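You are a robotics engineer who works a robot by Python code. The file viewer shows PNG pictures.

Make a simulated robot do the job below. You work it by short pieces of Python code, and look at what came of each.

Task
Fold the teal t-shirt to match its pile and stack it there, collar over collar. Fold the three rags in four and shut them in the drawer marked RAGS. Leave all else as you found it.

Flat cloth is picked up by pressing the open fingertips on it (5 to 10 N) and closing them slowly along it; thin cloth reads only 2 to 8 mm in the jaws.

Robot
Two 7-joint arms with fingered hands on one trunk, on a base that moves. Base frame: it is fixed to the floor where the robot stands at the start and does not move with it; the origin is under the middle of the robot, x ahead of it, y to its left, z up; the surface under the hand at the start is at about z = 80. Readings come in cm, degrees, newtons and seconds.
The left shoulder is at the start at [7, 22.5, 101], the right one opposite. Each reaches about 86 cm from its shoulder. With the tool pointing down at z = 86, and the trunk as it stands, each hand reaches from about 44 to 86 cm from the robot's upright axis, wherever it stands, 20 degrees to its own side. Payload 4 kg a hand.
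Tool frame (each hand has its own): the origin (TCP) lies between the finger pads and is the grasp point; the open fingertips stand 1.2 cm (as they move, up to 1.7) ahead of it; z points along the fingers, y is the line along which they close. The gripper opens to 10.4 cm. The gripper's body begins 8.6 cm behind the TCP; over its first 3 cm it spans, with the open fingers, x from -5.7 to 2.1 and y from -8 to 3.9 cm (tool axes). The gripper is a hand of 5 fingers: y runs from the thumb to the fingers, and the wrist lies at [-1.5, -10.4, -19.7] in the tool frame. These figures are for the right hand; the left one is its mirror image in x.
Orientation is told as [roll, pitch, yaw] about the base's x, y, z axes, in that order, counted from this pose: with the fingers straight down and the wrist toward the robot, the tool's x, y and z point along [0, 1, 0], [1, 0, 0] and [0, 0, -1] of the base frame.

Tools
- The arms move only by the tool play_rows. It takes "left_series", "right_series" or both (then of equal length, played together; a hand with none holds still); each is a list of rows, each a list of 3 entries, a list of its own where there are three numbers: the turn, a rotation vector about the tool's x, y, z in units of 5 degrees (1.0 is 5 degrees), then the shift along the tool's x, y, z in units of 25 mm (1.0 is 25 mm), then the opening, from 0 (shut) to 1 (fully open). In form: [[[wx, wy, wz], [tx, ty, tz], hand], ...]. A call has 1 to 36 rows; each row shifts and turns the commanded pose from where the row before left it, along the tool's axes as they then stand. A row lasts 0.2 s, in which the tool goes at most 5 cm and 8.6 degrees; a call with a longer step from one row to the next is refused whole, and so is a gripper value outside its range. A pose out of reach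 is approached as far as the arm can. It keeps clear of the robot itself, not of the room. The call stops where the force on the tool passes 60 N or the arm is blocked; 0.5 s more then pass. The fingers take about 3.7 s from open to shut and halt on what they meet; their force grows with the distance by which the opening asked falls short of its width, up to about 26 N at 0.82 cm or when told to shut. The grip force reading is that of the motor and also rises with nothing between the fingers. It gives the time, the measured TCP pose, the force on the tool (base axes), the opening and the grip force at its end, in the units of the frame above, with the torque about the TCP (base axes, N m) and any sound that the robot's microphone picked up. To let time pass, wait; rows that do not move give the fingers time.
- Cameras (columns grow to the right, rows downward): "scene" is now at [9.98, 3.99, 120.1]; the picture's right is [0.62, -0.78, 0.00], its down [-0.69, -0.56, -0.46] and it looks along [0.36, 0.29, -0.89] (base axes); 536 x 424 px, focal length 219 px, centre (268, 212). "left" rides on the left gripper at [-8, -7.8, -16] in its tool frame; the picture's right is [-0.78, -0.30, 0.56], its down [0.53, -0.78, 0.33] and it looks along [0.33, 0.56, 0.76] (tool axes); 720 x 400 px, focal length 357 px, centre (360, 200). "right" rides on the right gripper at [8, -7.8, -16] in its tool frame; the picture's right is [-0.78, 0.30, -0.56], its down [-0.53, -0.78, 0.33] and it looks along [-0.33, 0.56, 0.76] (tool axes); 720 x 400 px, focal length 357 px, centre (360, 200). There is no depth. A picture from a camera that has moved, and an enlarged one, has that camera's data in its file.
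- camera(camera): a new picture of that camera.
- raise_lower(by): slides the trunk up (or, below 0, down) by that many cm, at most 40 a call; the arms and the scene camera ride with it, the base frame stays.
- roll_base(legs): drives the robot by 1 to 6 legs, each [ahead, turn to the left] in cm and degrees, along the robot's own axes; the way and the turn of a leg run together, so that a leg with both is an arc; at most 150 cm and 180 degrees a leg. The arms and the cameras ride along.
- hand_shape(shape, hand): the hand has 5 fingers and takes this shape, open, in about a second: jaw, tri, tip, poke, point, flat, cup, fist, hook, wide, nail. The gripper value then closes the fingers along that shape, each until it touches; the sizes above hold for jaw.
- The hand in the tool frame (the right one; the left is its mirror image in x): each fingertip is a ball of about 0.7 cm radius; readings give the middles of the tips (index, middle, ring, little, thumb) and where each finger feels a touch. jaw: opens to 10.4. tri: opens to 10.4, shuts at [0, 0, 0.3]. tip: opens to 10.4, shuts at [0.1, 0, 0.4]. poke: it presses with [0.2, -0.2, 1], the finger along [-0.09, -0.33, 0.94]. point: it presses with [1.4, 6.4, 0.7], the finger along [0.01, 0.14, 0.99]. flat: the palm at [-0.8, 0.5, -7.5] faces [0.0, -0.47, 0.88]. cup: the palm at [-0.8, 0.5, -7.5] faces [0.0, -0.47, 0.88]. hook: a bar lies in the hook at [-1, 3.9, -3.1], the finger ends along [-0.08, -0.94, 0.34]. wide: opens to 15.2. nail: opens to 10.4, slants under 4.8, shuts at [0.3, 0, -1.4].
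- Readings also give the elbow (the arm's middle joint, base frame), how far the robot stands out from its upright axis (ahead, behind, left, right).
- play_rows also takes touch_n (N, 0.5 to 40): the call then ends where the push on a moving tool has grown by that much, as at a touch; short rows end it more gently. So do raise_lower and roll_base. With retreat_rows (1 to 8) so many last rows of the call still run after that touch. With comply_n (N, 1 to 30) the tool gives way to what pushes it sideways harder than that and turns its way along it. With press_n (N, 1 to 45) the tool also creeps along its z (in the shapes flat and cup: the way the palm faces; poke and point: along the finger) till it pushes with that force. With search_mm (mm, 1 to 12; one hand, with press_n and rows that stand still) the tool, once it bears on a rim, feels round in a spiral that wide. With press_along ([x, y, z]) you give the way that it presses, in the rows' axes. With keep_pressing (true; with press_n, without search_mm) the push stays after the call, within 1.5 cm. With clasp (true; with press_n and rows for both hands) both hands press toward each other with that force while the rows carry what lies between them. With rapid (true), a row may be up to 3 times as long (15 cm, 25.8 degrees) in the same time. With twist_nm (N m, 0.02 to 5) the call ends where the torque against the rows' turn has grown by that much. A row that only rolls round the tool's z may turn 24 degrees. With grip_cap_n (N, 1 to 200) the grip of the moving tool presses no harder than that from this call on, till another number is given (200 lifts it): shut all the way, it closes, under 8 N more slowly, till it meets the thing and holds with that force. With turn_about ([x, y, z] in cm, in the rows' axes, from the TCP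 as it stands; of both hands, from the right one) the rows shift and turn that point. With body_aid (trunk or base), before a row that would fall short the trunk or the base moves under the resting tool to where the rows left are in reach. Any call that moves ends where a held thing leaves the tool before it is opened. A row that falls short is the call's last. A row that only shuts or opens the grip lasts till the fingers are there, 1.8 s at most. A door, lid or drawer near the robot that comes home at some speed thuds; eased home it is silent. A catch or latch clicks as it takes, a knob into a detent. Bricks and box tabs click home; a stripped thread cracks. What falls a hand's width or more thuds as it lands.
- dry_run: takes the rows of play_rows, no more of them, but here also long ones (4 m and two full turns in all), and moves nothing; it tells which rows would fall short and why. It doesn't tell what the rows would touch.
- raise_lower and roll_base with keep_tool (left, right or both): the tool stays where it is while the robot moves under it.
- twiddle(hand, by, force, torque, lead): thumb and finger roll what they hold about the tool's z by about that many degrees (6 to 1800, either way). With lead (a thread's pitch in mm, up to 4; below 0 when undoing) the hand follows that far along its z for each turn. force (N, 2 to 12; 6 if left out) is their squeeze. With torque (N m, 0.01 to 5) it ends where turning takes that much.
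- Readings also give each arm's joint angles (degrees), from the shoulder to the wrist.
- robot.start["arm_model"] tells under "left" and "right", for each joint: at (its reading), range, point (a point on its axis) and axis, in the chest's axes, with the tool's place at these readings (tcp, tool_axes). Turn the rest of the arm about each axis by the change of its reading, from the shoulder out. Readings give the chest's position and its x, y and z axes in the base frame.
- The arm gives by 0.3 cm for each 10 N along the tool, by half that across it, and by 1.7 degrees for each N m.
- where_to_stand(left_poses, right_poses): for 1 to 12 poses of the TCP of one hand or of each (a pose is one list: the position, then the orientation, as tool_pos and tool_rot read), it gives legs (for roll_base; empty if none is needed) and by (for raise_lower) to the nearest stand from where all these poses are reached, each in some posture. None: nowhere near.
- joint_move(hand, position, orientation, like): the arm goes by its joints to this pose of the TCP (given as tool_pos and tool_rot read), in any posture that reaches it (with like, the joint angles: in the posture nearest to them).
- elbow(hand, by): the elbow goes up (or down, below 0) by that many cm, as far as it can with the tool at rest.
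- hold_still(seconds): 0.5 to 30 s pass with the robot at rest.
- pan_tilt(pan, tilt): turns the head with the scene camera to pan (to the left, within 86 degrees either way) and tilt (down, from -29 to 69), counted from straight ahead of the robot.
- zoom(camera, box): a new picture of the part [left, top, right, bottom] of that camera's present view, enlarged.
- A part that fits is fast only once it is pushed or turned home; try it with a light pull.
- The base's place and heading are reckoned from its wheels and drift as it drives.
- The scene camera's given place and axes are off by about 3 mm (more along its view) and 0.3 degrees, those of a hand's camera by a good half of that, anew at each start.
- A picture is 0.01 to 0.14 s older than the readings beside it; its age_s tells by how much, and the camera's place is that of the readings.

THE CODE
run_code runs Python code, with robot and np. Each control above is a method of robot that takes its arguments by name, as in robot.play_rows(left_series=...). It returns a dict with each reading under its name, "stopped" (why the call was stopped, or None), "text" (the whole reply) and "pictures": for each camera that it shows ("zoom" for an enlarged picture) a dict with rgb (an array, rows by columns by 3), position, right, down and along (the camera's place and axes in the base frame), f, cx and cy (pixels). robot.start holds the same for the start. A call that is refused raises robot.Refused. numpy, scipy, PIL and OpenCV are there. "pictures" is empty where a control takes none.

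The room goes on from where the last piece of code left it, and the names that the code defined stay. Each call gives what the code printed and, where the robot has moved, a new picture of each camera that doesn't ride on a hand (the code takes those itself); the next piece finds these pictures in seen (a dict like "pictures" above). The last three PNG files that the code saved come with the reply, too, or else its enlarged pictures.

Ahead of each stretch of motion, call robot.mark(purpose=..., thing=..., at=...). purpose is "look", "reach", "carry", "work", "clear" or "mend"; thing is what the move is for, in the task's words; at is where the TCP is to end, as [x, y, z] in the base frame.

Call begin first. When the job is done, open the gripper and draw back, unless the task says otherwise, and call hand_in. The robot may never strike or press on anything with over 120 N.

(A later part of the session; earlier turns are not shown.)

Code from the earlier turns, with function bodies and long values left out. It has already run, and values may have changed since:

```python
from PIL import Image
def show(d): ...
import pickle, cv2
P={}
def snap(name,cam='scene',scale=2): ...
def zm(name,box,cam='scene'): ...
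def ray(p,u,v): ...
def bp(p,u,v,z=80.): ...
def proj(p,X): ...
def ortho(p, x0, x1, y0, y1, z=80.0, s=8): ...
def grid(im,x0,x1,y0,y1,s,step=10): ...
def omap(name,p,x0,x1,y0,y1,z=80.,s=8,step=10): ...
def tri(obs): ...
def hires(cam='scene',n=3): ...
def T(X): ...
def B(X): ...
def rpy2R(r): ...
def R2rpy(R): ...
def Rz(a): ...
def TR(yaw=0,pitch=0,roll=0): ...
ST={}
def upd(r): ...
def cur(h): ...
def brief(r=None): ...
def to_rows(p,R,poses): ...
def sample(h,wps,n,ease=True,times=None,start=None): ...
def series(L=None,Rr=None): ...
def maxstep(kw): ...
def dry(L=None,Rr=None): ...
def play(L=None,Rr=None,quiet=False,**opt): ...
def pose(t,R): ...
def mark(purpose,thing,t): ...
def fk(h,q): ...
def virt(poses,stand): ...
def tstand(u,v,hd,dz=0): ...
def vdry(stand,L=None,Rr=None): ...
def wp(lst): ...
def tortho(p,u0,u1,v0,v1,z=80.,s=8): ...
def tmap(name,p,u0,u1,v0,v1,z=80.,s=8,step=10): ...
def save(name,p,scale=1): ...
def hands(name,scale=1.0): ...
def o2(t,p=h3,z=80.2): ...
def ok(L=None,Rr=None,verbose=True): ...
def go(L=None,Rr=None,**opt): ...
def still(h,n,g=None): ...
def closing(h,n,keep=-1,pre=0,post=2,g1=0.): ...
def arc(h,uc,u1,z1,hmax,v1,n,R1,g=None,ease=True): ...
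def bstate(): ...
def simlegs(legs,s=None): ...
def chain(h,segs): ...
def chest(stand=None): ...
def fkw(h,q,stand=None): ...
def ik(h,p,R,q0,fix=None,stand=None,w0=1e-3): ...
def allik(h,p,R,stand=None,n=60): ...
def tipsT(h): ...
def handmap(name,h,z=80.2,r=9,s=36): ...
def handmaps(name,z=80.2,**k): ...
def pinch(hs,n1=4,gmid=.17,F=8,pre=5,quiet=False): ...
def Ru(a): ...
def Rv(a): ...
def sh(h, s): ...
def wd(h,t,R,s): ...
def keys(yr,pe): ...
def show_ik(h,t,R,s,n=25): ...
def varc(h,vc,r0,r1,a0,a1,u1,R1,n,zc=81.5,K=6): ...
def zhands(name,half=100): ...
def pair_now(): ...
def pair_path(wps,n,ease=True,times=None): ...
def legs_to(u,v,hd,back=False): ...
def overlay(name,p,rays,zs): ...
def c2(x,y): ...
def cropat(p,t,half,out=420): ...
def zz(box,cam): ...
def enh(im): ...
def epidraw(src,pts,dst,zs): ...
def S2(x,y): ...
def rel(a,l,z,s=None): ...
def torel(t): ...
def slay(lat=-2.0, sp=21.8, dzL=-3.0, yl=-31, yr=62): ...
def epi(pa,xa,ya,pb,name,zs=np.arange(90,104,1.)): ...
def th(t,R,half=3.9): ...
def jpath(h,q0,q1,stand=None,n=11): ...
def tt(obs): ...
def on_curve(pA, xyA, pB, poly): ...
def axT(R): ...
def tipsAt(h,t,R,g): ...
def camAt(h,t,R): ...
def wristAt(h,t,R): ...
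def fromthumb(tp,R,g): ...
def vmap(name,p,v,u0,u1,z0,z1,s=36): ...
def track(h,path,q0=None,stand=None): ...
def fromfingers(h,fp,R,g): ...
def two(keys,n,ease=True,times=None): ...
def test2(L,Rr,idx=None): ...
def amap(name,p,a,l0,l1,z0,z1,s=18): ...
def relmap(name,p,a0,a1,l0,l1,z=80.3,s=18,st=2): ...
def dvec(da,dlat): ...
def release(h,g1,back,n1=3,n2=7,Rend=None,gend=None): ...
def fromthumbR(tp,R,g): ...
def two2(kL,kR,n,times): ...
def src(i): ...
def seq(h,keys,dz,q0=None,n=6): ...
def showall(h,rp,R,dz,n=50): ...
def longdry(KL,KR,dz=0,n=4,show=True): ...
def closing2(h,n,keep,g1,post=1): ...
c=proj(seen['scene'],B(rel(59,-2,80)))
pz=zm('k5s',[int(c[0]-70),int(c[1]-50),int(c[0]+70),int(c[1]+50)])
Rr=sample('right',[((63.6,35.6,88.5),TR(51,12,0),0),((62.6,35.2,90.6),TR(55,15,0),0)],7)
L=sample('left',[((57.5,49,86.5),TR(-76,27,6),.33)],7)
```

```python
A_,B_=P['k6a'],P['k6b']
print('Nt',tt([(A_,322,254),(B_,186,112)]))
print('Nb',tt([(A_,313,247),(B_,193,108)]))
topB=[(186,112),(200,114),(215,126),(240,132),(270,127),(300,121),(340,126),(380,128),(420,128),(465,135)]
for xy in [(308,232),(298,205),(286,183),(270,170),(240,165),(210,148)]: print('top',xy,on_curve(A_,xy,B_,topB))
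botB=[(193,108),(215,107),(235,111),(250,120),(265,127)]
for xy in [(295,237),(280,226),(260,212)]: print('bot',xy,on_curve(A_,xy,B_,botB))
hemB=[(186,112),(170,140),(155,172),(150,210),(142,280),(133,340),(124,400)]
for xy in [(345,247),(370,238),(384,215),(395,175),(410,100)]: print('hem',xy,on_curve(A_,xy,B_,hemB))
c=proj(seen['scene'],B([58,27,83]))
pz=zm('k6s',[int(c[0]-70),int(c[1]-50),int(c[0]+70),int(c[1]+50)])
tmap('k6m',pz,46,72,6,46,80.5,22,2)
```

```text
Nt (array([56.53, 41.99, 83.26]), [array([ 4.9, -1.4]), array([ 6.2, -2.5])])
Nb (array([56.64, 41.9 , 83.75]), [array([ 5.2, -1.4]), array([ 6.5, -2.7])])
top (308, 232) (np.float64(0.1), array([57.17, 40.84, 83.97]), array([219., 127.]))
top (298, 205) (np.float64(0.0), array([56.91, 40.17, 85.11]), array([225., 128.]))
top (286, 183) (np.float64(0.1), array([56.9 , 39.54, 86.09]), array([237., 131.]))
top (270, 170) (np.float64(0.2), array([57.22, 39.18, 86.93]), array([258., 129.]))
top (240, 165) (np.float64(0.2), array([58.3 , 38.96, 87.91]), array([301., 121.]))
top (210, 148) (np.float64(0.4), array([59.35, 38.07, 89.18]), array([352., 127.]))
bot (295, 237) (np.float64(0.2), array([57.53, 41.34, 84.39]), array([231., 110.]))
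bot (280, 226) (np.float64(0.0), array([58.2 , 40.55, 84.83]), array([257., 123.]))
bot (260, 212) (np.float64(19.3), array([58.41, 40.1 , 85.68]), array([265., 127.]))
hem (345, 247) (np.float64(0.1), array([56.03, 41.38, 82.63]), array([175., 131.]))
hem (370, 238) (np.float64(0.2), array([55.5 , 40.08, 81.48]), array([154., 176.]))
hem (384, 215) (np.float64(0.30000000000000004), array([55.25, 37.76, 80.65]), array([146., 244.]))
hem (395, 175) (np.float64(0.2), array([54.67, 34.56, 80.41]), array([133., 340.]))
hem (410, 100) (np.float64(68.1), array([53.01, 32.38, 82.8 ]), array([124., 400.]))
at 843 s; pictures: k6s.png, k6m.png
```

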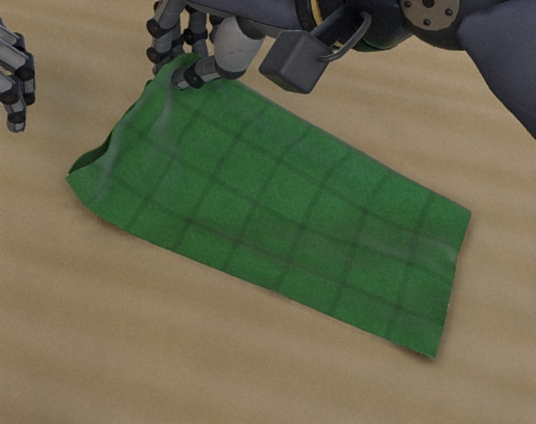

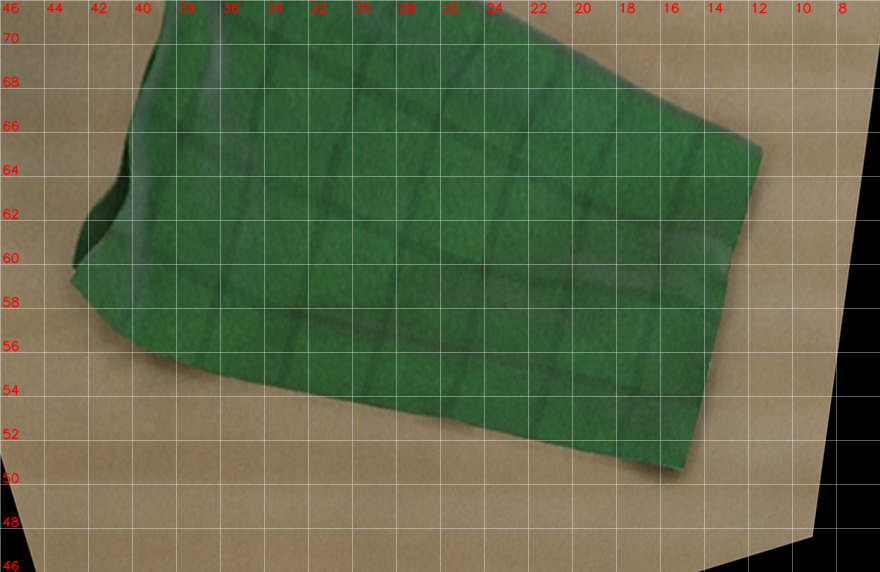

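```python
def hmodel(h,t,R,g):
    s=1 if h=='right' else -1; o=5.2*g
    S=[]
    for x,zt,xk in ((.6,.35,1.2),(-1.1,.4,-.8),(-2.75,0,-2.8),(-4.25,-1.4,-4.8)):
        a=np.array([x,.72+o,zt]); b=np.array([(x+xk)/2,3.4+o*.55,-3.6+min(zt,0)*.5]); c=np.array([xk,2.3,-8.6])
        for f in (0,.33,.66): S.append((*(a+(b-a)*f),.75))
        for f in (0,.33,.66,1): S.append((*(b+(c-b)*f),1.0))
    a=np.array([0,-.8-o,.25]); b=np.array([.5,-3.6-o*.5,-4.5]); c=np.array([.3,-5.5,-10])
    for f in (0,.33,.66): S.append((*(a+(b-a)*f),.8))
    for f in (0,.5,1): S.append((*(b+(c-b)*f),1.2+.8*f))
    for f in (.15,.5,.85):
        for x in (-3.6,0): S.append((x,1.2-11.6*f*.85,-9.3-10.4*f*.85,2.2))
    S.append((-1.5,-10.4,-19.7,4)); S.append((8,-7.8,-16,3)); S.append((4.5,-9,-17.5,1.2))
    S=np.array(S); S[:,0]*=s
    return np.array(t)+S[:,:3]@axT(R).T,S[:,3]
def hgap(l,r):
    a,ra=hmodel('left',*l); b,rb=hmodel('right',*r)
    D=np.linalg.norm(a[:,None]-b[None],axis=2)-ra[:,None]-rb[None]; i,j=np.unravel_index(D.argmin(),D.shape)
    return round(D.min(),1),i,j
def dens(poly,n=6):
    poly=np.array(poly,float); return np.vstack([np.linspace(poly[i],poly[i+1],n,endpoint=False) for i in range(len(poly)-1)]+[poly[-1:]])
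apex=np.array([62.3,35.8,90.4])
topE=dens([(56.53,41.99,83.26),(57.17,40.84,83.97),(56.91,40.17,85.11),(56.9,39.54,86.09),(57.22,39.18,86.93),(58.3,38.96,87.91),(59.35,38.07,89.18),(61.8,37.6,90.8)])
botE=dens([(56.64,41.9,83.75),(57.53,41.34,84.39),(58.2,40.55,84.83),(58.6,39.9,86.2),(59.2,39,88),(61.8,37.6,90.5)])
hemP=dens([(56.53,41.99,83.26),(56.03,41.38,82.63),(55.5,40.08,81.48),(55.25,37.76,80.65),(54.67,34.56,80.41),(54,30,80.4)])
surf=np.vstack([h_+(apex-h_)*f for h_ in hemP[10:] for f in np.linspace(0,1,14)]+[topE,botE,hemP])
th=np.array([58.15,39.7,82.45])
rs=(T(cur('right')[0]),cur('right')[1],0)
for yaw,pi_,ro in [(-115,40,15),(-120,38,30),(-130,38,25),(-135,35,30),(-125,45,30),(-140,35,35)]:
    R=TR(yaw,pi_,ro); g=.46; t=fromthumb(th,R,g)
    for d in [(0.2,6,1.5),(-1,6,1.0),(0,6,3)]:
        m=[];hg=[]
        for f in np.linspace(0,1,9):
            tt_=t+np.array(d)*f; S,rr=hmodel('left',tt_,R,g)
            D=(np.linalg.norm(S[:,None]-surf[None],axis=2).min(1)-rr)
            m.append([D[0:7].min(),D[7:14].min(),D[14:21].min(),D[21:28].min(),D[28:34].min(),(S[:,2]-rr).min()-80]); hg.append(hgap((tt_,R,g),rs)[0])
        print((yaw,pi_,ro),d,'idx mid ring lit thumb table',np.min(m,0).round(1),'hands',min(hg))
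```

```text
(-115, 40, 15) (0.2, 6, 1.5) idx mid ring lit thumb table [ 0.8 -0.2 -0.5 -0.5  0.5  1.7] hands 0.8
(-115, 40, 15) (-1, 6, 1.0) idx mid ring lit thumb table [ 1.4  0.2 -0.3 -0.3  0.4  1.7] hands 0.8
(-115, 40, 15) (0, 6, 3) idx mid ring lit thumb table [ 1.3  0.5 -0.3 -0.4  0.4  1.7] hands 0.8
(-120, 38, 30) (0.2, 6, 1.5) idx mid ring lit thumb table [ 1.1  0.1 -0.3 -0.2  0.4  1.7] hands 1.8
(-120, 38, 30) (-1, 6, 1.0) idx mid ring lit thumb table [ 1.7  0.5  0.  -0.2  0.4  1.7] hands 1.8
(-120, 38, 30) (0, 6, 3) idx mid ring lit thumb table [1.5 0.8 0.2 0.2 0.3 1.7] hands 1.8
(-130, 38, 25) (0.2, 6, 1.5) idx mid ring lit thumb table [1.8 0.6 0.2 0.  0.6 1.7] hands 2.3
(-130, 38, 25) (-1, 6, 1.0) idx mid ring lit thumb table [2.3 1.2 0.5 0.3 0.5 1.7] hands 2.3
(-130, 38, 25) (0, 6, 3) idx mid ring lit thumb table [2.1 1.2 0.8 0.4 0.4 1.7] hands 2.3
(-135, 35, 30) (0.2, 6, 1.5) idx mid ring lit thumb table [2.1 1.  0.5 0.6 0.6 1.7] hands 2.9
(-135, 35, 30) (-1, 6, 1.0) idx mid ring lit thumb table [2.7 1.6 0.8 0.9 0.5 1.7] hands 2.9
(-135, 35, 30) (0, 6, 3) idx mid ring lit thumb table [2.4 1.4 1.2 1.  0.4 1.7] hands 2.9
(-125, 45, 30) (0.2, 6, 1.5) idx mid ring lit thumb table [ 1.4  0.4 -0.1 -0.3  0.6  1.7] hands 1.9
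(-125, 45, 30) (-1, 6, 1.0) idx mid ring lit thumb table [ 1.8  0.7  0.2 -0.2  0.5  1.7] hands 1.9
(-125, 45, 30) (0, 6, 3) idx mid ring lit thumb table [1.7 1.  0.3 0.1 0.4 1.7] hands 1.9
(-140, 35, 35) (0.2, 6, 1.5) idx mid ring lit thumb table [2.3 1.4 0.9 1.  0.7 1.6] hands 3.4
(-140, 35, 35) (-1, 6, 1.0) idx mid ring lit thumb table [2.9 1.9 1.2 1.3 0.5 1.6] hands 3.4
(-140, 35, 35) (0, 6, 3) idx mid ring lit thumb table [2.6 1.7 1.5 1.4 0.4 1.6] hands 3.4
at 843 s; pictures: none, as the robot has not moved
```

```python
RG=TR(-130,38,25); gO=fromthumb(th,RG,.46); print(gO)
def ld(KL,KR,n=5):
    mk=lambda h,K: None if K is None else chain(h,[([k],n) for k in K])
    L=mk('left',KL); Rr=mk('right',KR)
    print(robot.dry_run(**series(L,Rr))['text'].split('left fingertips')[0].split('right fingertips')[0])
    for h,pp in (('left',L),('right',Rr)):
        if pp is None: continue
        tr=track(h,pp)
        for i in range(n-1,len(pp),n): print(h,T(pp[i][0]).round(1),tr[i][0].round(0).astype(int).tolist(),round(tr[i][1],2),'elb',tr[i][2].round(0))
    if L and Rr: print('gap',[hgap((T(a[0]),a[1],a[2]),(T(b[0]),b[1],b[2]))[0] for a,b in zip(L,Rr)][1::2])
pr,Rq=cur('right'); pr=T(pr)
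gC=fromthumb(th,RG,0)+axT(RG)[:,1]*.4
KL=[(gO+[-.5,6,2.5],RG,.46),(gO,RG,.46),(gC,RG,0),((55.6,35,89.5),TR(-112,28,25),0),((54,26.5,91.5),TR(-100,12,25),0),((53.8,20.5,86),TR(-95,-3,22),0),((54,18.5,82.4),TR(-95,-10,20),0)]
KR=[(pr,Rq,0),(pr,Rq,0),(pr,Rq,0),((64,32,92),TR(68,22,0),0),((63.2,24.5,92),TR(76,32,0),0),((63,18,86.5),TR(80,40,0),0),((63.2,16,83),TR(80,43,0),0)]
ld(KL,KR)
```

```text
[56.54 37.95 84.59]
every row is in reach

left [56.  43.9 87.1] [68, 45, -79, 64, 157, -84, -119] 0.01 elb [ 35.  74. 101.]
left [56.5 37.9 84.6] [67, 37, -80, 62, 156, -78, -120] 0.0 elb [ 37.  71. 100.]
left [57.6 39.2 83.4] [66, 36, -80, 56, 156, -82, -122] 0.0 elb [37. 70. 99.]
left [55.6 35.  89.5] [75, 49, -85, 93, 145, -43, -99] 0.01 elb [ 34.  76. 104.]
left [54.  26.5 91.5] [111, 31, -123, 105, 122, -12, -52] 0.02 elb [ 38.  68. 120.]
left [53.8 20.5 86. ] [122, 0, -141, 95, 128, -6, -34] 0.0 elb [ 38.  51. 126.]
left [54.  18.5 82.4] [117, -7, -141, 87, 130, -13, -32] 0.0 elb [ 39.  46. 124.]
right [62.6 35.2 90.6] [71, 18, -67, 82, 71, -51, -3] 0.0 elb [ 35.  -1. 100.]
right [62.6 35.2 90.6] [71, 18, -67, 82, 71, -51, -3] 0.0 elb [ 35.  -1. 100.]
right [62.6 35.2 90.6] [71, 18, -67, 82, 71, -51, -3] 0.0 elb [ 35.  -1. 100.]
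right [64. 32. 92.] [67, 19, -58, 74, 92, -54, -35] 0.0 elb [35. -2. 99.]
right [63.2 24.5 92. ] [60, 25, -46, 70, 109, -63, -59] 0.0 elb [32. -5. 96.]
right [63.  18.  86.5] [54, 25, -39, 56, 120, -74, -81] 0.0 elb [30. -6. 94.]
right [63.2 16.  83. ] [53, 24, -37, 46, 122, -78, -90] 0.0 elb [30. -5. 93.]
gap [np.float64(6.6), np.float64(5.4), np.float64(4.3), np.float64(3.0), np.float64(2.3), np.float64(2.1), np.float64(1.8), np.float64(2.2), np.float64(2.6), np.float64(3.6), np.float64(3.7), np.float64(3.9), np.float64(3.9), np.float64(3.9), np.float64(3.8), np.float64(3.8), np.float64(3.7)]
at 843 s; pictures: scene
```

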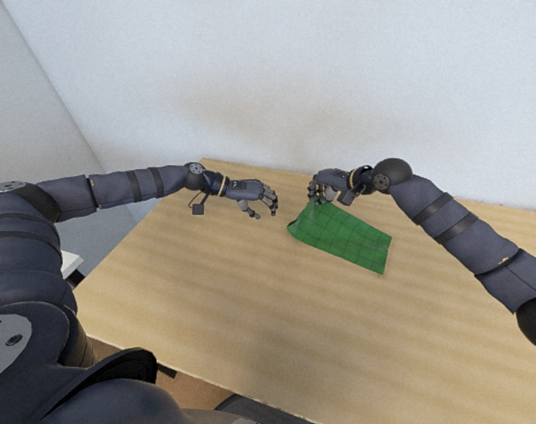

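```python
mark('reach','green rag',gC)
L=sample('left',[(gO+[-.5,6.5,2.5],RG,.46),(gO,RG,.46)],15,times=[2,3.2])
print(test2(L,None),min(hgap((T(a[0]),a[1],a[2]),rs)[0] for a in L))
m=[]
for a in L:
    S,rr=hmodel('left',T(a[0]),a[1],a[2]); m.append((np.linalg.norm(S[:,None]-surf[None],axis=2).min(1)-rr).min())
print(np.round(m,1))
r=go(L,None)
print(tipsT('left'))
zm('k7a',[250,130,520,380],'left')
zm('k7b',[100,130,400,380],'right')
c=proj(seen['scene'],B([58,38,84])); zm('k7s',[int(c[0]-25),int(c[1]-20),int(c[0]+25),int(c[1]+20)])
```

```text
left [[69, 62, -83, 87, 154, -52, -98], [68, 49, -79, 69, 158, -78, -116], [68, 41, -80, 64, 157, -80, -120], [67, 37, -80, 62, 156, -78, -120]] elb z [104, 101, 100, 99] maxerr 0.01
True 2.3
[5.1 5.1 5.1 5.  4.8 4.5 4.  3.3 2.8 2.  1.2 0.3 0.5 0.5 0.6]
t 846.1 stopped None base [-11.02, 30.9, 16.6] chest z 110.31
  left T [56.54 37.95 84.61] rot [  25.4  -37.9 -130.2] F [-0.5, 1.0, -0.5] w 4.65 ff 0.2 elb [35. 70. 96.] q [58, 35, -62, 62, 142, -82, -114]
  right T [62.66 35.22 90.55] rot [  0.1 -15.   55. ] F [2.3, 1.3, 0.4] w 0.58 ff 26.2 elb [ 35.  -1. 101.] q [72, 18, -68, 82, 72, -50, -2]
  > left joints allow a turn about the tool's z of: [80.0, -120.0]
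[[54.47 36.01 86.06]
 [55.97 35.36 86.57]
 [57.23 34.99 87.45]
 [58.56 35.16 88.97]
 [58.19 39.64 82.46]]
at 846 s; pictures: scene, k7a.png, k7b.png, k7s.png
```

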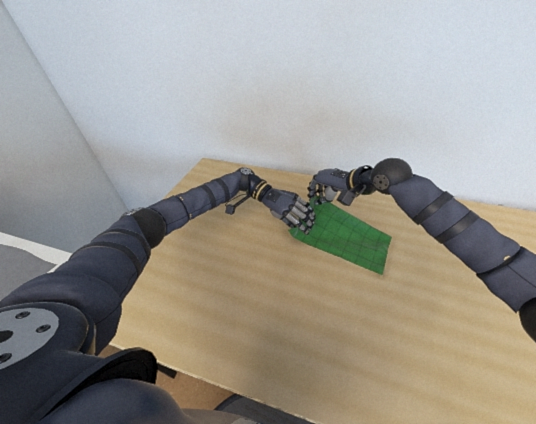

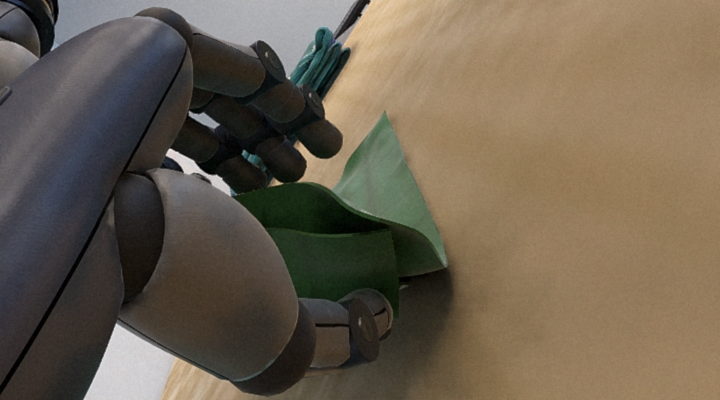

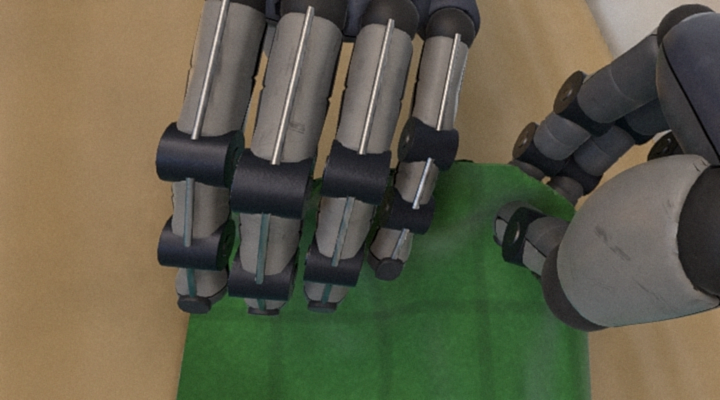

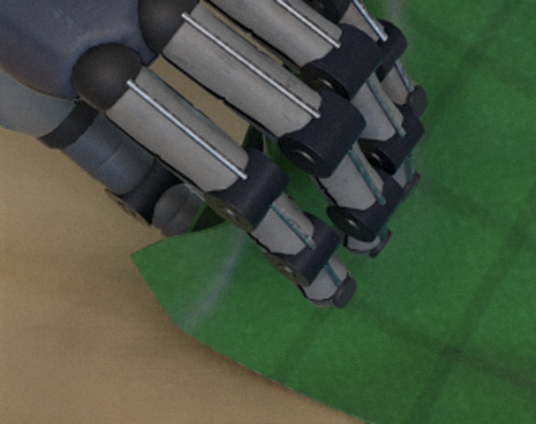

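```python
im=P['k7a']['rgb'].copy()
Nb=np.array([56.64,41.9,83.75]); e_=np.array([.67,-.58,.46]); h_=np.array([-.37,-.68,-.64])
for X,c in [(Nb,(255,0,0)),(Nb+2*h_,(255,0,0)),(Nb+4*h_,(255,0,0)),(Nb+2*e_,(0,0,255)),(Nb+2*e_+2*h_,(255,255,0)),(gC,(255,0,255)),(th,(0,255,255)),(np.array([56.53,41.99,83.26]),(255,255,255))]:
    x=proj(P['k7a'],B(X)); cv2.circle(im,(int(x[0]),int(x[1])),4,c,-1)
Image.fromarray(im).save('k7o.png')
```

```text
at 846 s; pictures: k7o.png
```

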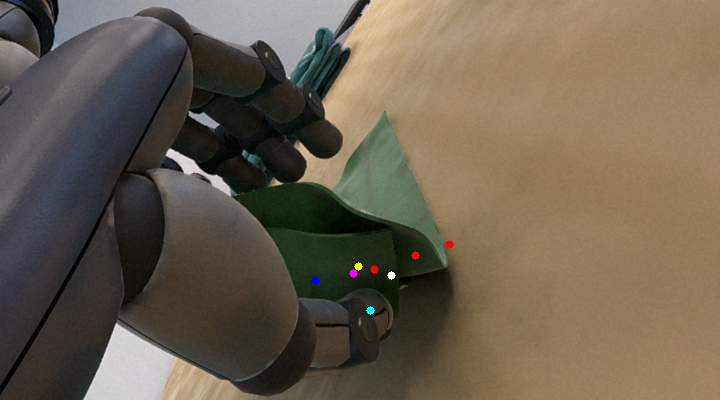

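```python
gC2=gC+0.6*e_+0.3*axT(RG)[:,1]
L=sample('left',[(gC2,RG,.06)],8,ease=False); L+=[(L[-1][0],L[-1][1],0.)]*2
print(gC2,min(hgap((T(a[0]),a[1],a[2]),rs)[0] for a in L))
r=go(L,None)
print(np.round(ST['left_fingertips'],2))
zm('k8a',[250,130,520,380],'left')
zm('k8b',[100,130,400,380],'right')
c=proj(seen['scene'],B([58,30,84])); pz=zm('k8s',[int(c[0]-55),int(c[1]-40),int(c[0]+65),int(c[1]+50)])
```

```text
[57.8  38.62 83.83] 1.2
t 849.3 stopped None base [-11.02, 30.9, 16.6] chest z 110.31
  left T [57.85 38.55 83.93] rot [  25.6  -37.7 -130.5] F [1.1, -3.9, 2.9] w 0.69 ff 26.3 elb [36. 69. 96.] q [59, 33, -62, 56, 142, -85, -116]
  right T [62.64 35.26 90.44] rot [  0.1 -15.   55. ] F [1.2, 3.1, -2.8] w 0.56 ff 26.0 elb [ 36.  -1. 101.] q [72, 18, -68, 82, 72, -50, -2]
  > left_mean force: [1.06, -3.82, 2.47]
  > right_mean force: [1.33, 2.99, -2.41]
  > left joints allow a turn about the tool's z of: [70.0, -120.0]
[[-0.57  1.28  0.6 ]
 [ 1.05  1.11  0.44]
 [ 2.85  0.74  0.05]
 [ 4.13  1.12 -1.09]
 [-0.2  -0.07 -0.2 ]]
at 850 s; pictures: scene, k8a.png, k8b.png, k8s.png
```

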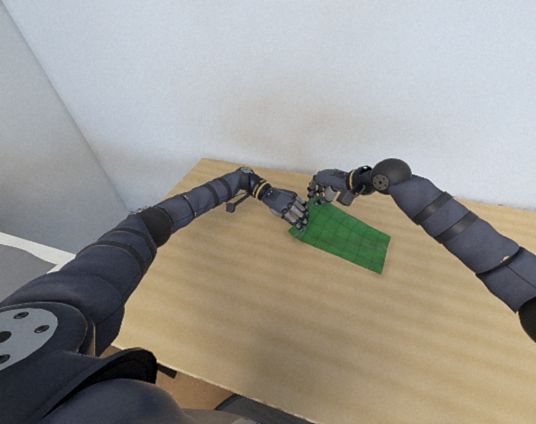

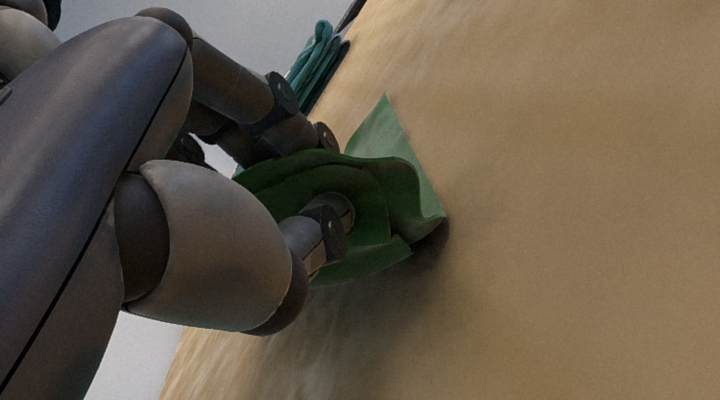

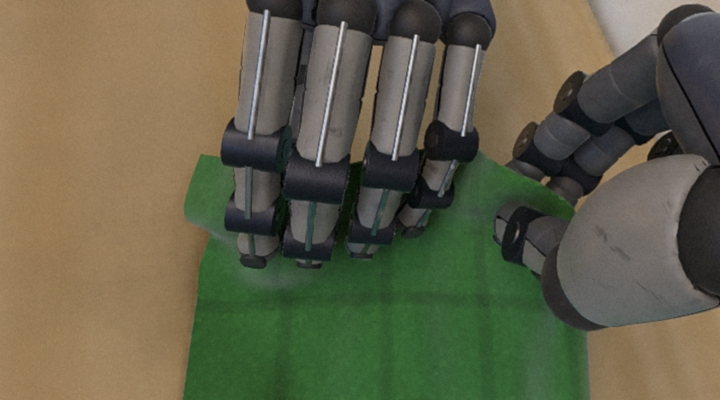

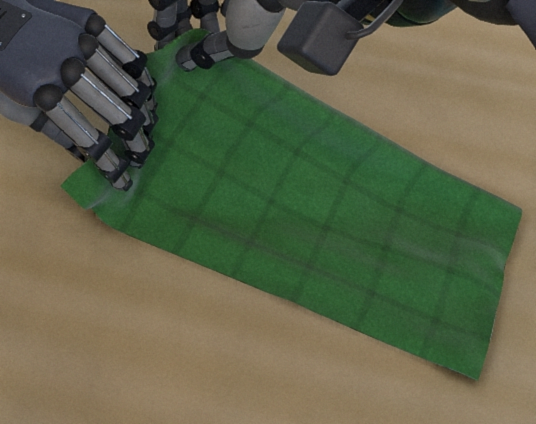

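```python
tmap('k8m',P['k8s'],46,72,6,46,80.6,22,2)
print('far right',T(bp(P['k8s'],521,210,81.1)),'near right',T(bp(P['k8s'],478,380,80.5)),'hem',T(bp(P['k8s'],200,264,80.4)),T(bp(P['k8s'],300,304,80.4)))
print(T(bp(P['k8b'],184,400,80.4)))
```

```text
far right [64.66 11.97 81.1 ] near right [50.76 15.28 80.5 ] hem [54.43 31.9  80.4 ] [53.18 25.53 80.4 ]
[54.66 33.67 80.4 ]
at 850 s; pictures: k8m.png
```

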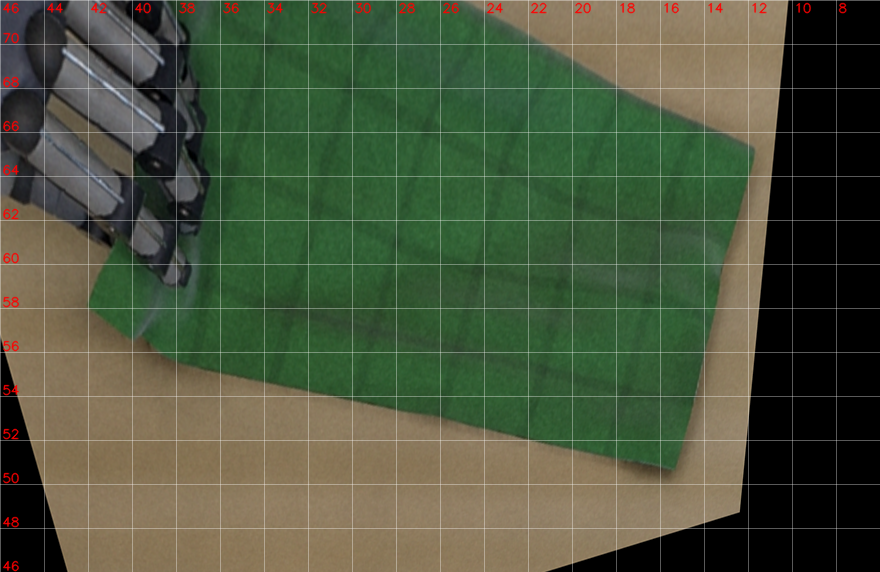

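```python
C0=np.array([50.8,15.3,0]); av=np.array([.978,-.208,0]); e1=np.array([.208,.978,0])
SP=lambda a,s,z: C0+a*av+s*e1+[0,0,z]
keys=[(SP(6.3,21.3,89.3),.90*av+[0,0,.42]-.12*e1,8.5,TR(-116,28,25),TR(64,20,0)),
      (SP(8,15,91.2),av,8.4,TR(-104,13,24),TR(74,29,0)),
      (SP(8,8.3,89),av,8.4,TR(-100,0,22),TR(79,38,0)),
      (SP(8,4.6,85.6),av,8.4,TR(-98,-8,20),TR(80,42,0)),
      (SP(8,3.4,83.4),av,8.4,TR(-98,-10,20),TR(80,43,0))]
# two() takes the direction from the right hand to the left hand
keys=[(k[0],-np.array(k[1]),k[2],k[3],k[4]) for k in keys]
L,Rr=two(keys,22,times=[1.2,2.3,3.3,4,4.4])
print(test2(L,Rr),[hgap((T(a[0]),a[1],0),(T(b[0]),b[1],0))[0] for a,b in zip(L,Rr)][::2])
print(np.array([np.r_[T(a[0]),T(b[0])] for a,b in zip(L,Rr)])[::2].round(1))
```

```text
left [[60, 41, -63, 77, 135, -64, -102], [80, 36, -80, 95, 101, -44, -54], [87, 17, -91, 89, 83, -50, -29], [86, 10, -95, 82, 79, -52, -25]] elb z [97, 105, 108, 107] maxerr 0.01
right [[70, 17, -64, 74, 85, -50, -23], [63, 20, -49, 62, 108, -62, -60], [56, 24, -39, 53, 120, -73, -81], [53, 23, -37, 45, 123, -78, -90]] elb z [100, 97, 94, 93] maxerr 0.01
True [np.float64(1.2), np.float64(1.6), np.float64(2.1), np.float64(2.4), np.float64(3.0), np.float64(3.1), np.float64(3.0), np.float64(2.9), np.float64(2.8), np.float64(2.7), np.float64(2.7)]
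[[57.9 38.5 84.  62.7 35.3 90.5]
 [57.8 38.4 84.7 63.3 35.2 90.6]
 [57.8 37.5 86.  64.3 34.6 90.9]
 [57.8 36.1 87.5 65.  33.5 91.1]
 [57.6 33.5 89.6 65.6 31.3 91.2]
 [57.6 29.8 91.1 65.9 28.1 91.2]
 [57.3 26.5 90.7 65.5 24.8 90.7]
 [56.4 23.2 89.3 64.6 21.5 89.3]
 [55.8 20.4 87.2 64.  18.6 87.2]
 [55.4 18.5 84.8 63.6 16.8 84.8]
 [55.2 17.9 83.6 63.5 16.1 83.6]]
at 850 s; pictures: scene
```

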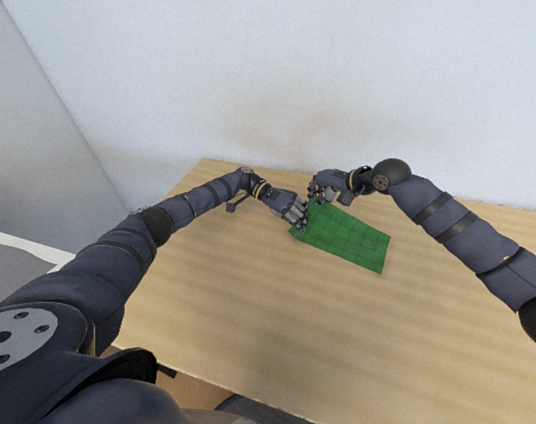

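```python
mark('work','green rag',SP(12.2,2.8,82.7))
r=go(L,Rr)
print(np.round(ST['left_fingertips'],2)[[0,4]],np.round(ST['right_fingertips'],2)[[0,4]])
zm('k9a',[150,100,560,400],'left')
zm('k9b',[150,100,480,380],'right')
c=proj(seen['scene'],B([59,22,82])); pz=zm('k9s',[int(c[0]-45),int(c[1]-35),int(c[0]+45),int(c[1]+35)])
```

```text
t 854.6 stopped None base [-11.02, 30.9, 16.6] chest z 110.23
  left T [55.22 17.85 83.3 ] rot [ 19.6   9.8 -97.8] F [0.8, 0.6, -0.5] w 0.03 ff 25.9 elb [ 43.  55. 109.] q [88, 9, -98, 82, 82, -49, -25]
  right T [63.42 15.99 83.63] rot [ -0.4 -42.7  80.2] F [0.8, 1.6, -1.0] w 0.18 ff 26.2 elb [30. -5. 93.] q [53, 24, -38, 46, 123, -78, -89]
  > left joints allow a turn about the tool's z of: [70.0, -150.0]
  > right joints allow a turn about the tool's z of: [60.0, -20.0]
[[-0.82  0.56  0.36]
 [ 0.52  0.37 -0.21]] [[ 0.93  1.36  0.48]
 [ 0.56 -0.03  0.06]]
at 855 s; pictures: scene, k9a.png, k9b.png, k9s.png
```

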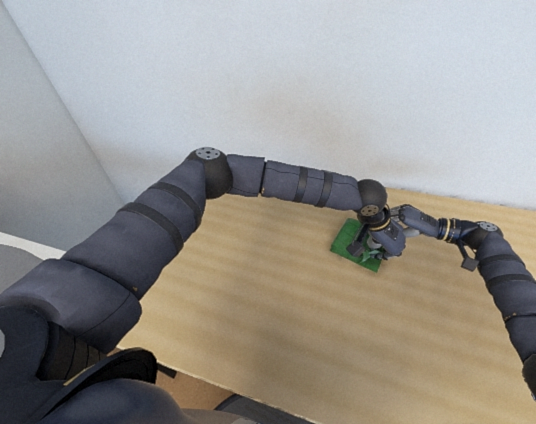

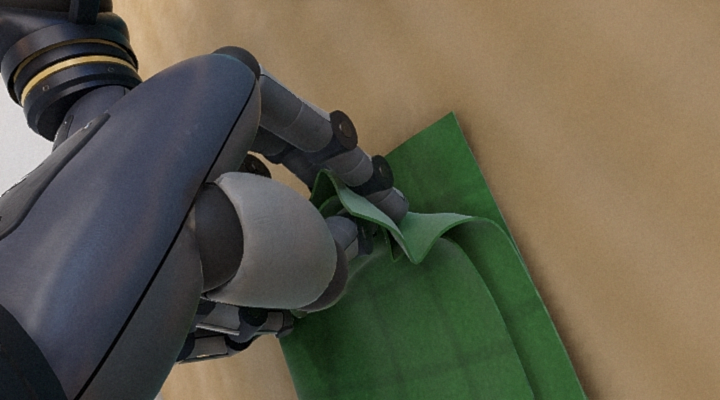

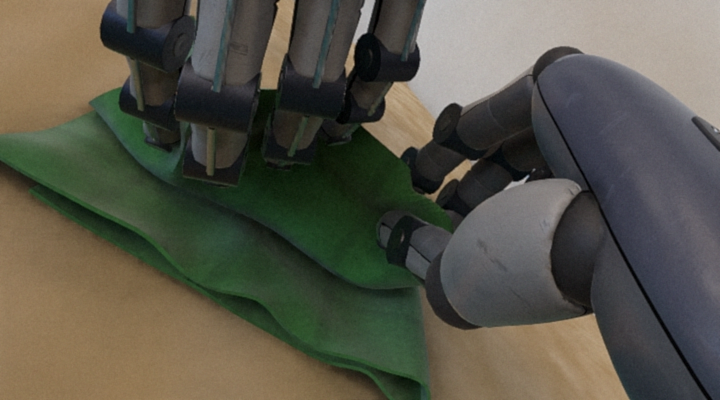

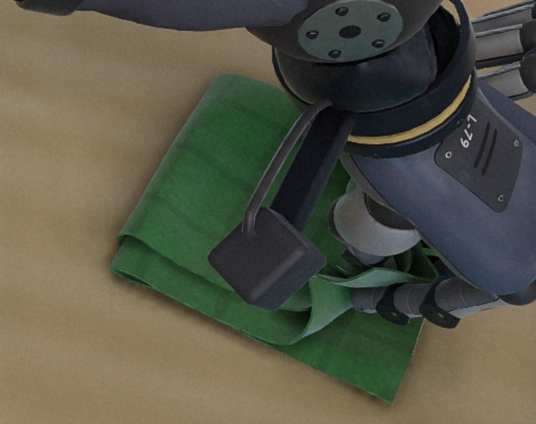

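```python
RL5=TR(-98,-36,14); RR5=TR(80,44,0)
tl=SP(3.8,2.7,82.9); tr_=SP(12.1,2.7,82.9)
KL=[(tl,RL5,0),(tl+[0,0,0]-axT(RL5)[:,1]*.9,RL5,.2),(SP(3.3,-2.5,84),RL5,.2),(SP(1,-3,92),TR(-90,-20,14),.25)]
KR=[(tr_,RR5,0),(tr_+axT(RR5)[:,1]*.75,RR5,.2),(SP(12.2,-2.5,84.3),RR5,.2),(SP(11,-9,90),TR(70,35,0),.3)]
ld(KL,KR,4)
S,rr=hmodel('left',tl,RL5,0); print('lowest',(S[:,2]-rr).min())
```

```text
every row is in reach

left [55.1 17.2 82.9] [91, -11, -104, 58, 89, -73, -30] 0.01 elb [ 41.  43. 111.]
left [55.2 17.9 83.4] [92, -10, -104, 60, 89, -73, -30] 0.0 elb [ 41.  44. 111.]
left [53.5 12.2 84. ] [91, -21, -103, 47, 90, -75, -32] 0.0 elb [ 38.  38. 110.]
left [51.2 12.2 92. ] [98, -7, -94, 70, 91, -69, -14] 0.0 elb [ 41.  46. 115.]
right [63.2 15.4 82.9] [53, 24, -37, 44, 124, -79, -91] 0.0 elb [30. -5. 93.]
right [63.3 16.  83.4] [53, 24, -37, 45, 123, -78, -90] 0.0 elb [30. -5. 93.]
right [62.2 10.3 84.3] [54, 28, -35, 43, 125, -84, -92] 0.0 elb [29. -7. 94.]
right [59.7  4.2 90. ] [50, 44, -34, 68, 122, -73, -73] 0.0 elb [ 24. -14.  96.]
gap [np.float64(2.8), np.float64(2.3), np.float64(2.3), np.float64(2.3), np.float64(2.6), np.float64(2.8), np.float64(2.7), np.float64(2.7)]
lowest 81.33461825719418
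at 855 s; pictures: scene
```

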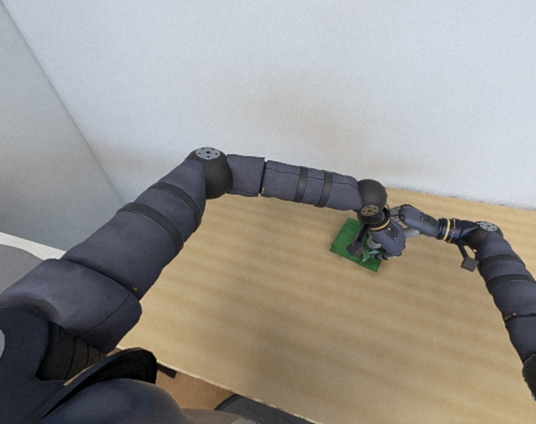

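```python
L=sample('left',[(tl,RL5,0)],6); Rr=sample('right',[(tr_,RR5,0)],6)
r=go(L,Rr)
print(np.round(ST['left_fingertips'],2)[[0,4]],np.round(ST['right_fingertips'],2)[[0,4]])
zm('k10a',[200,100,560,400],'left')
zm('k10b',[100,100,480,400],'right')
c=proj(seen['scene'],B([58,21,82])); pz=zm('k10s',[int(c[0]-40),int(c[1]-32),int(c[0]+40),int(c[1]+32)])
```

```text
t 856.3 stopped None base [-11.02, 30.9, 16.6] chest z 110.67
  left T [55.09 17.12 82.91] rot [ 14.   35.8 -98.3] F [-0.1, 2.3, -1.6] w 0.02 ff 25.9 elb [ 41.  44. 108.] q [87, -11, -97, 58, 81, -77, -31]
  right T [63.17 15.47 82.87] rot [  0.7 -44.1  79.4] F [2.0, 0.6, 0.4] w 0.18 ff 26.2 elb [30. -5. 93.] q [53, 24, -38, 43, 125, -79, -92]
  > left joints allow a turn about the tool's z of: [20.0, -100.0]
  > right joints allow a turn about the tool's z of: [60.0, -20.0]
[[-0.82  0.56  0.36]
 [ 0.52  0.37 -0.21]] [[ 0.93  1.36  0.48]
 [ 0.56 -0.03  0.06]]
at 856 s; pictures: scene, k10a.png, k10b.png, k10s.png
```

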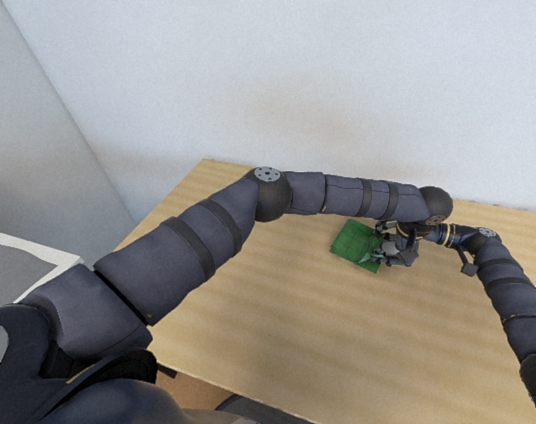

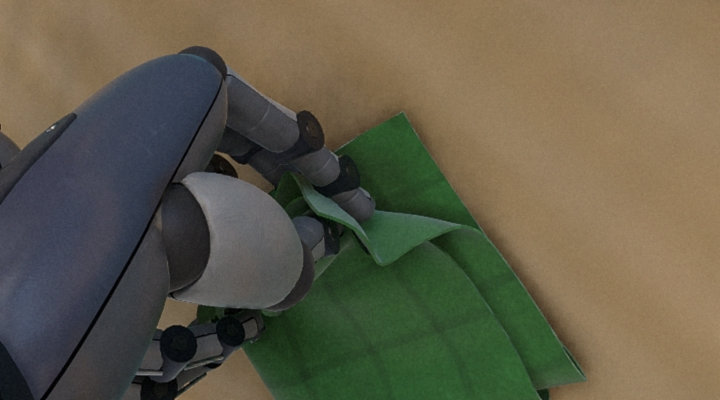

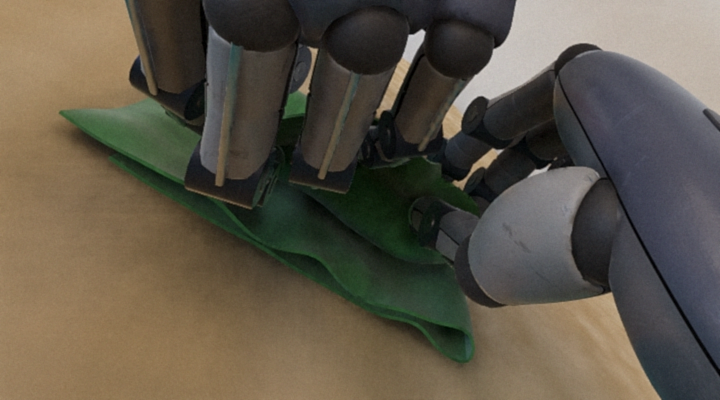

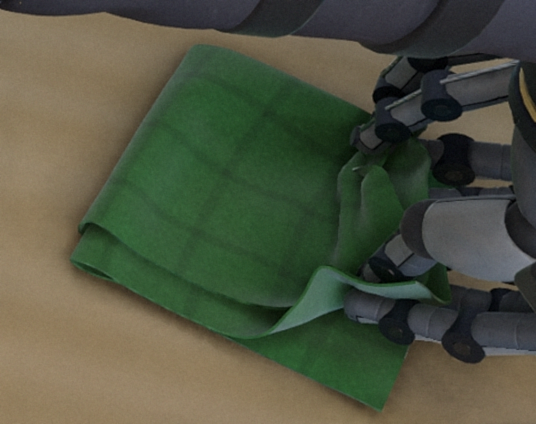

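```python
def toS(X): d=np.array(X)-C0; return np.array([d@av,d@e1,X[2]]).round(2)
X=tt([(P['k10a'],381,265),(P['k10s'],324,266)]); print('corner',toS(X[0]),X[1])
hemS=[(324,266),(308,290),(290,315),(270,333),(245,338),(215,331),(170,310)]
for xy in [(405,250),(430,236),(455,226),(480,232),(510,270)]: print('hem',xy,toS(on_curve(P['k10a'],xy,P['k10s'],hemS)[1]))
edS=[(324,266),(345,277),(365,283),(395,284),(415,281),(432,295),(447,304)]
for xy in [(365,240),(350,222),(320,208),(305,190)]: print('edge',xy,toS(on_curve(P['k10a'],xy,P['k10s'],edS)[1]))
print([toS(t) for t in tipsT('left')]); print([toS(t) for t in tipsT('right')])
print('low corner',toS(tt([(P['k10a'],402,112),(P['k10s'],382,410)])[0]),'fold near',toS(tt([(P['k10a'],586,381),(P['k10s'],71,261)])[0]),toS(T(bp(P['k10s'],197,44,81.3))))
```

```text
corner [ 3.33  4.83 83.41] [array([ 0.3, -0.6]), array([ 0. , -0.7])]
hem (405, 250) [ 2.56  5.03 82.64]
hem (430, 236) [ 1.75  5.29 81.81]
hem (455, 226) [ 2.47  6.6  78.03]
hem (480, 232) [ 0.52  6.55 80.58]
hem (510, 270) [ 0.82  8.78 79.93]
edge (365, 240) [ 3.37  3.74 83.18]
edge (350, 222) [-0.1   2.03 88.02]
edge (320, 208) [ 2.77  1.53 84.95]
edge (305, 190) [ 4.12  0.74 83.23]
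[array([ 3.12,  2.49, 82.14]), array([ 5.06,  1.87, 81.87]), array([ 6.55,  2.2 , 83.14]), array([ 7.67,  1.37, 84.45]), array([ 4.3 ,  2.21, 82.96])]
[array([11.1 ,  4.02, 83.48]), array([13.27,  3.44, 83.08]), array([14.88,  3.15, 83.2 ]), array([16.22,  2.44, 84.05]), array([11.5 ,  2.74, 82.81])]
low corner [ 0.17  0.85 79.99] fold near [ 1.04 14.1  80.35] [15.76 12.63 81.3 ]
at 856 s; pictures: none, as the robot has not moved
```

```python
Ra,Rb,Rc=TR(-98,-17,12),TR(-100,-8,10),TR(-104,-5,8)
L=chain('left',[([(fromthumb(SP(4.5,3.3,83.0),Ra,.18),Ra,.18)],5),([(fromthumb(SP(4.5,4.5,82.6),Rb,.25),Rb,.25)],3),
   ([(fromthumb(SP(2.4,2.9,82.3),Rb,.25),Rb,.25),(fromthumb(SP(-0.2,0.9,82.1),Rc,.25),Rc,.25)],8),([(SP(-2.5,-1,85),Rc,.25),(SP(-3,3,90),TR(-90,0,8),.3)],6)])
Rr=chain('right',[([(tr_+axT(RR5)[:,1]*.75,RR5,.2)],5),([(SP(12.2,-2.8,84.0),RR5,.2)],9),([(SP(11,-9,90),TR(70,33,0),.3)],8)])
print(test2(L,Rr),min(hgap((T(a[0]),a[1],a[2]),(T(b[0]),b[1],b[2]))[0] for a,b in zip(L,Rr)))
print([round(tipsAt('left',T(a[0]),a[1],a[2])[:,2].min(),1) for a in L])
mark('clear','green rag',SP(-3,3,90))
r=go(L,Rr)
hands('k11')
c=proj(seen['scene'],B([58,21,82])); pz=zm('k11s',[int(c[0]-40),int(c[1]-32),int(c[0]+40),int(c[1]+32)])
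```

```text
left [[81, 1, -88, 67, 84, -63, -33], [78, 5, -87, 74, 85, -59, -32], [78, 6, -85, 82, 86, -59, -29], [82, 18, -82, 98, 80, -59, -8]] elb z [105, 104, 104, 106] maxerr 0.0
right [[53, 24, -38, 44, 125, -79, -91], [54, 27, -37, 43, 126, -83, -93], [51, 35, -36, 54, 125, -79, -85], [51, 45, -36, 68, 121, -73, -72]] elb z [93, 94, 94, 96] maxerr 0.01
True 1.1
[np.float64(82.0), np.float64(81.9), np.float64(81.8), np.float64(81.8), np.float64(81.8), np.float64(81.8), np.float64(81.8), np.float64(81.8), np.float64(81.7), np.float64(81.6), np.float64(81.5), np.float64(81.5), np.float64(81.5), np.float64(81.5), np.float64(81.5), np.float64(81.6), np.float64(83.2), np.float64(84.7), np.float64(86.1), np.float64(87.4), np.float64(88.6), np.float64(89.6)]
t 861.2 stopped None base [-11.02, 30.9, 16.6] chest z 110.24
  left T [48.41 18.79 90.08] rot [  7.9   0.3 -89.9] F [-0.6, -1.5, -1.2] w 3.01 ff 0.1 elb [ 42.  60. 106.] q [83, 17, -82, 97, 80, -60, -8]
  right T [59.66  4.2  90.02] rot [ -0.1 -33.2  70. ] F [3.0, 1.2, -0.6] w 2.9 ff 0.1 elb [ 24. -14.  96.] q [51, 45, -36, 69, 121, -73, -72]
  > left joints allow a turn about the tool's z of: [130.0, -170.0]
  > right joints allow a turn about the tool's z of: [230.0, -100.0]
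at 861 s; pictures: scene, k11.png, k11s.png
```

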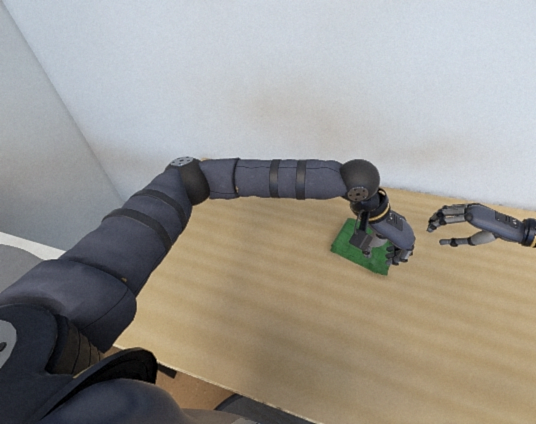

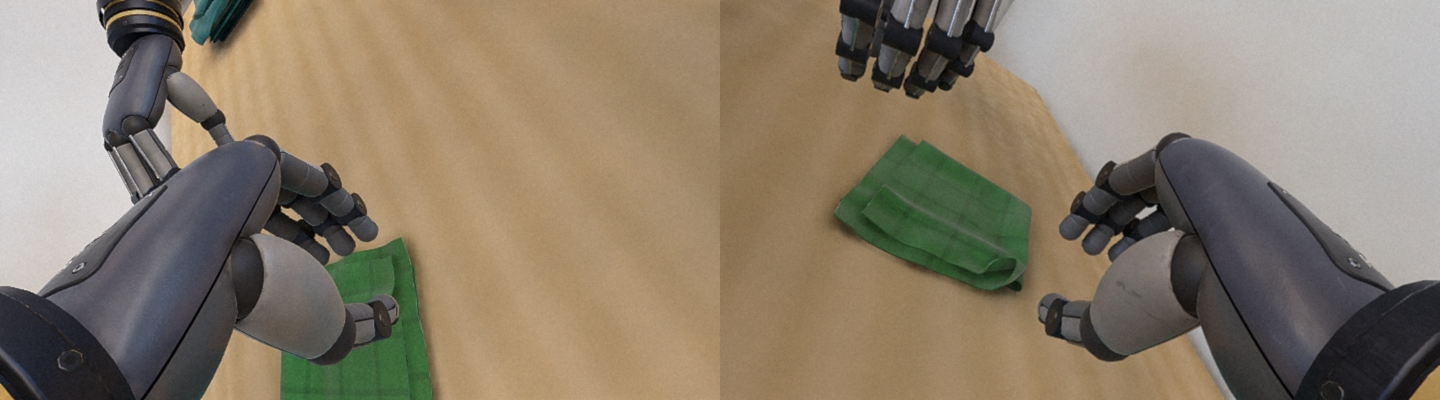

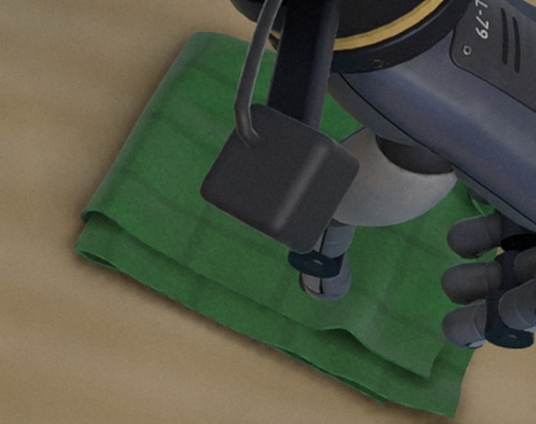

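```python
zm('k11b',[100,120,330,310],'right')
a=tmap('tmp',P['k11b'],46,72,6,32,81,24,2); b=tmap('tmp',P['k11s'],46,72,6,32,81,24,2)
Image.fromarray(np.hstack([a,b])).save('k11m.png')
Image.fromarray(P['k11b']['rgb']).save('k11b.png')
```

```text
at 861 s; pictures: tmp.png, k11m.png, k11b.png
```

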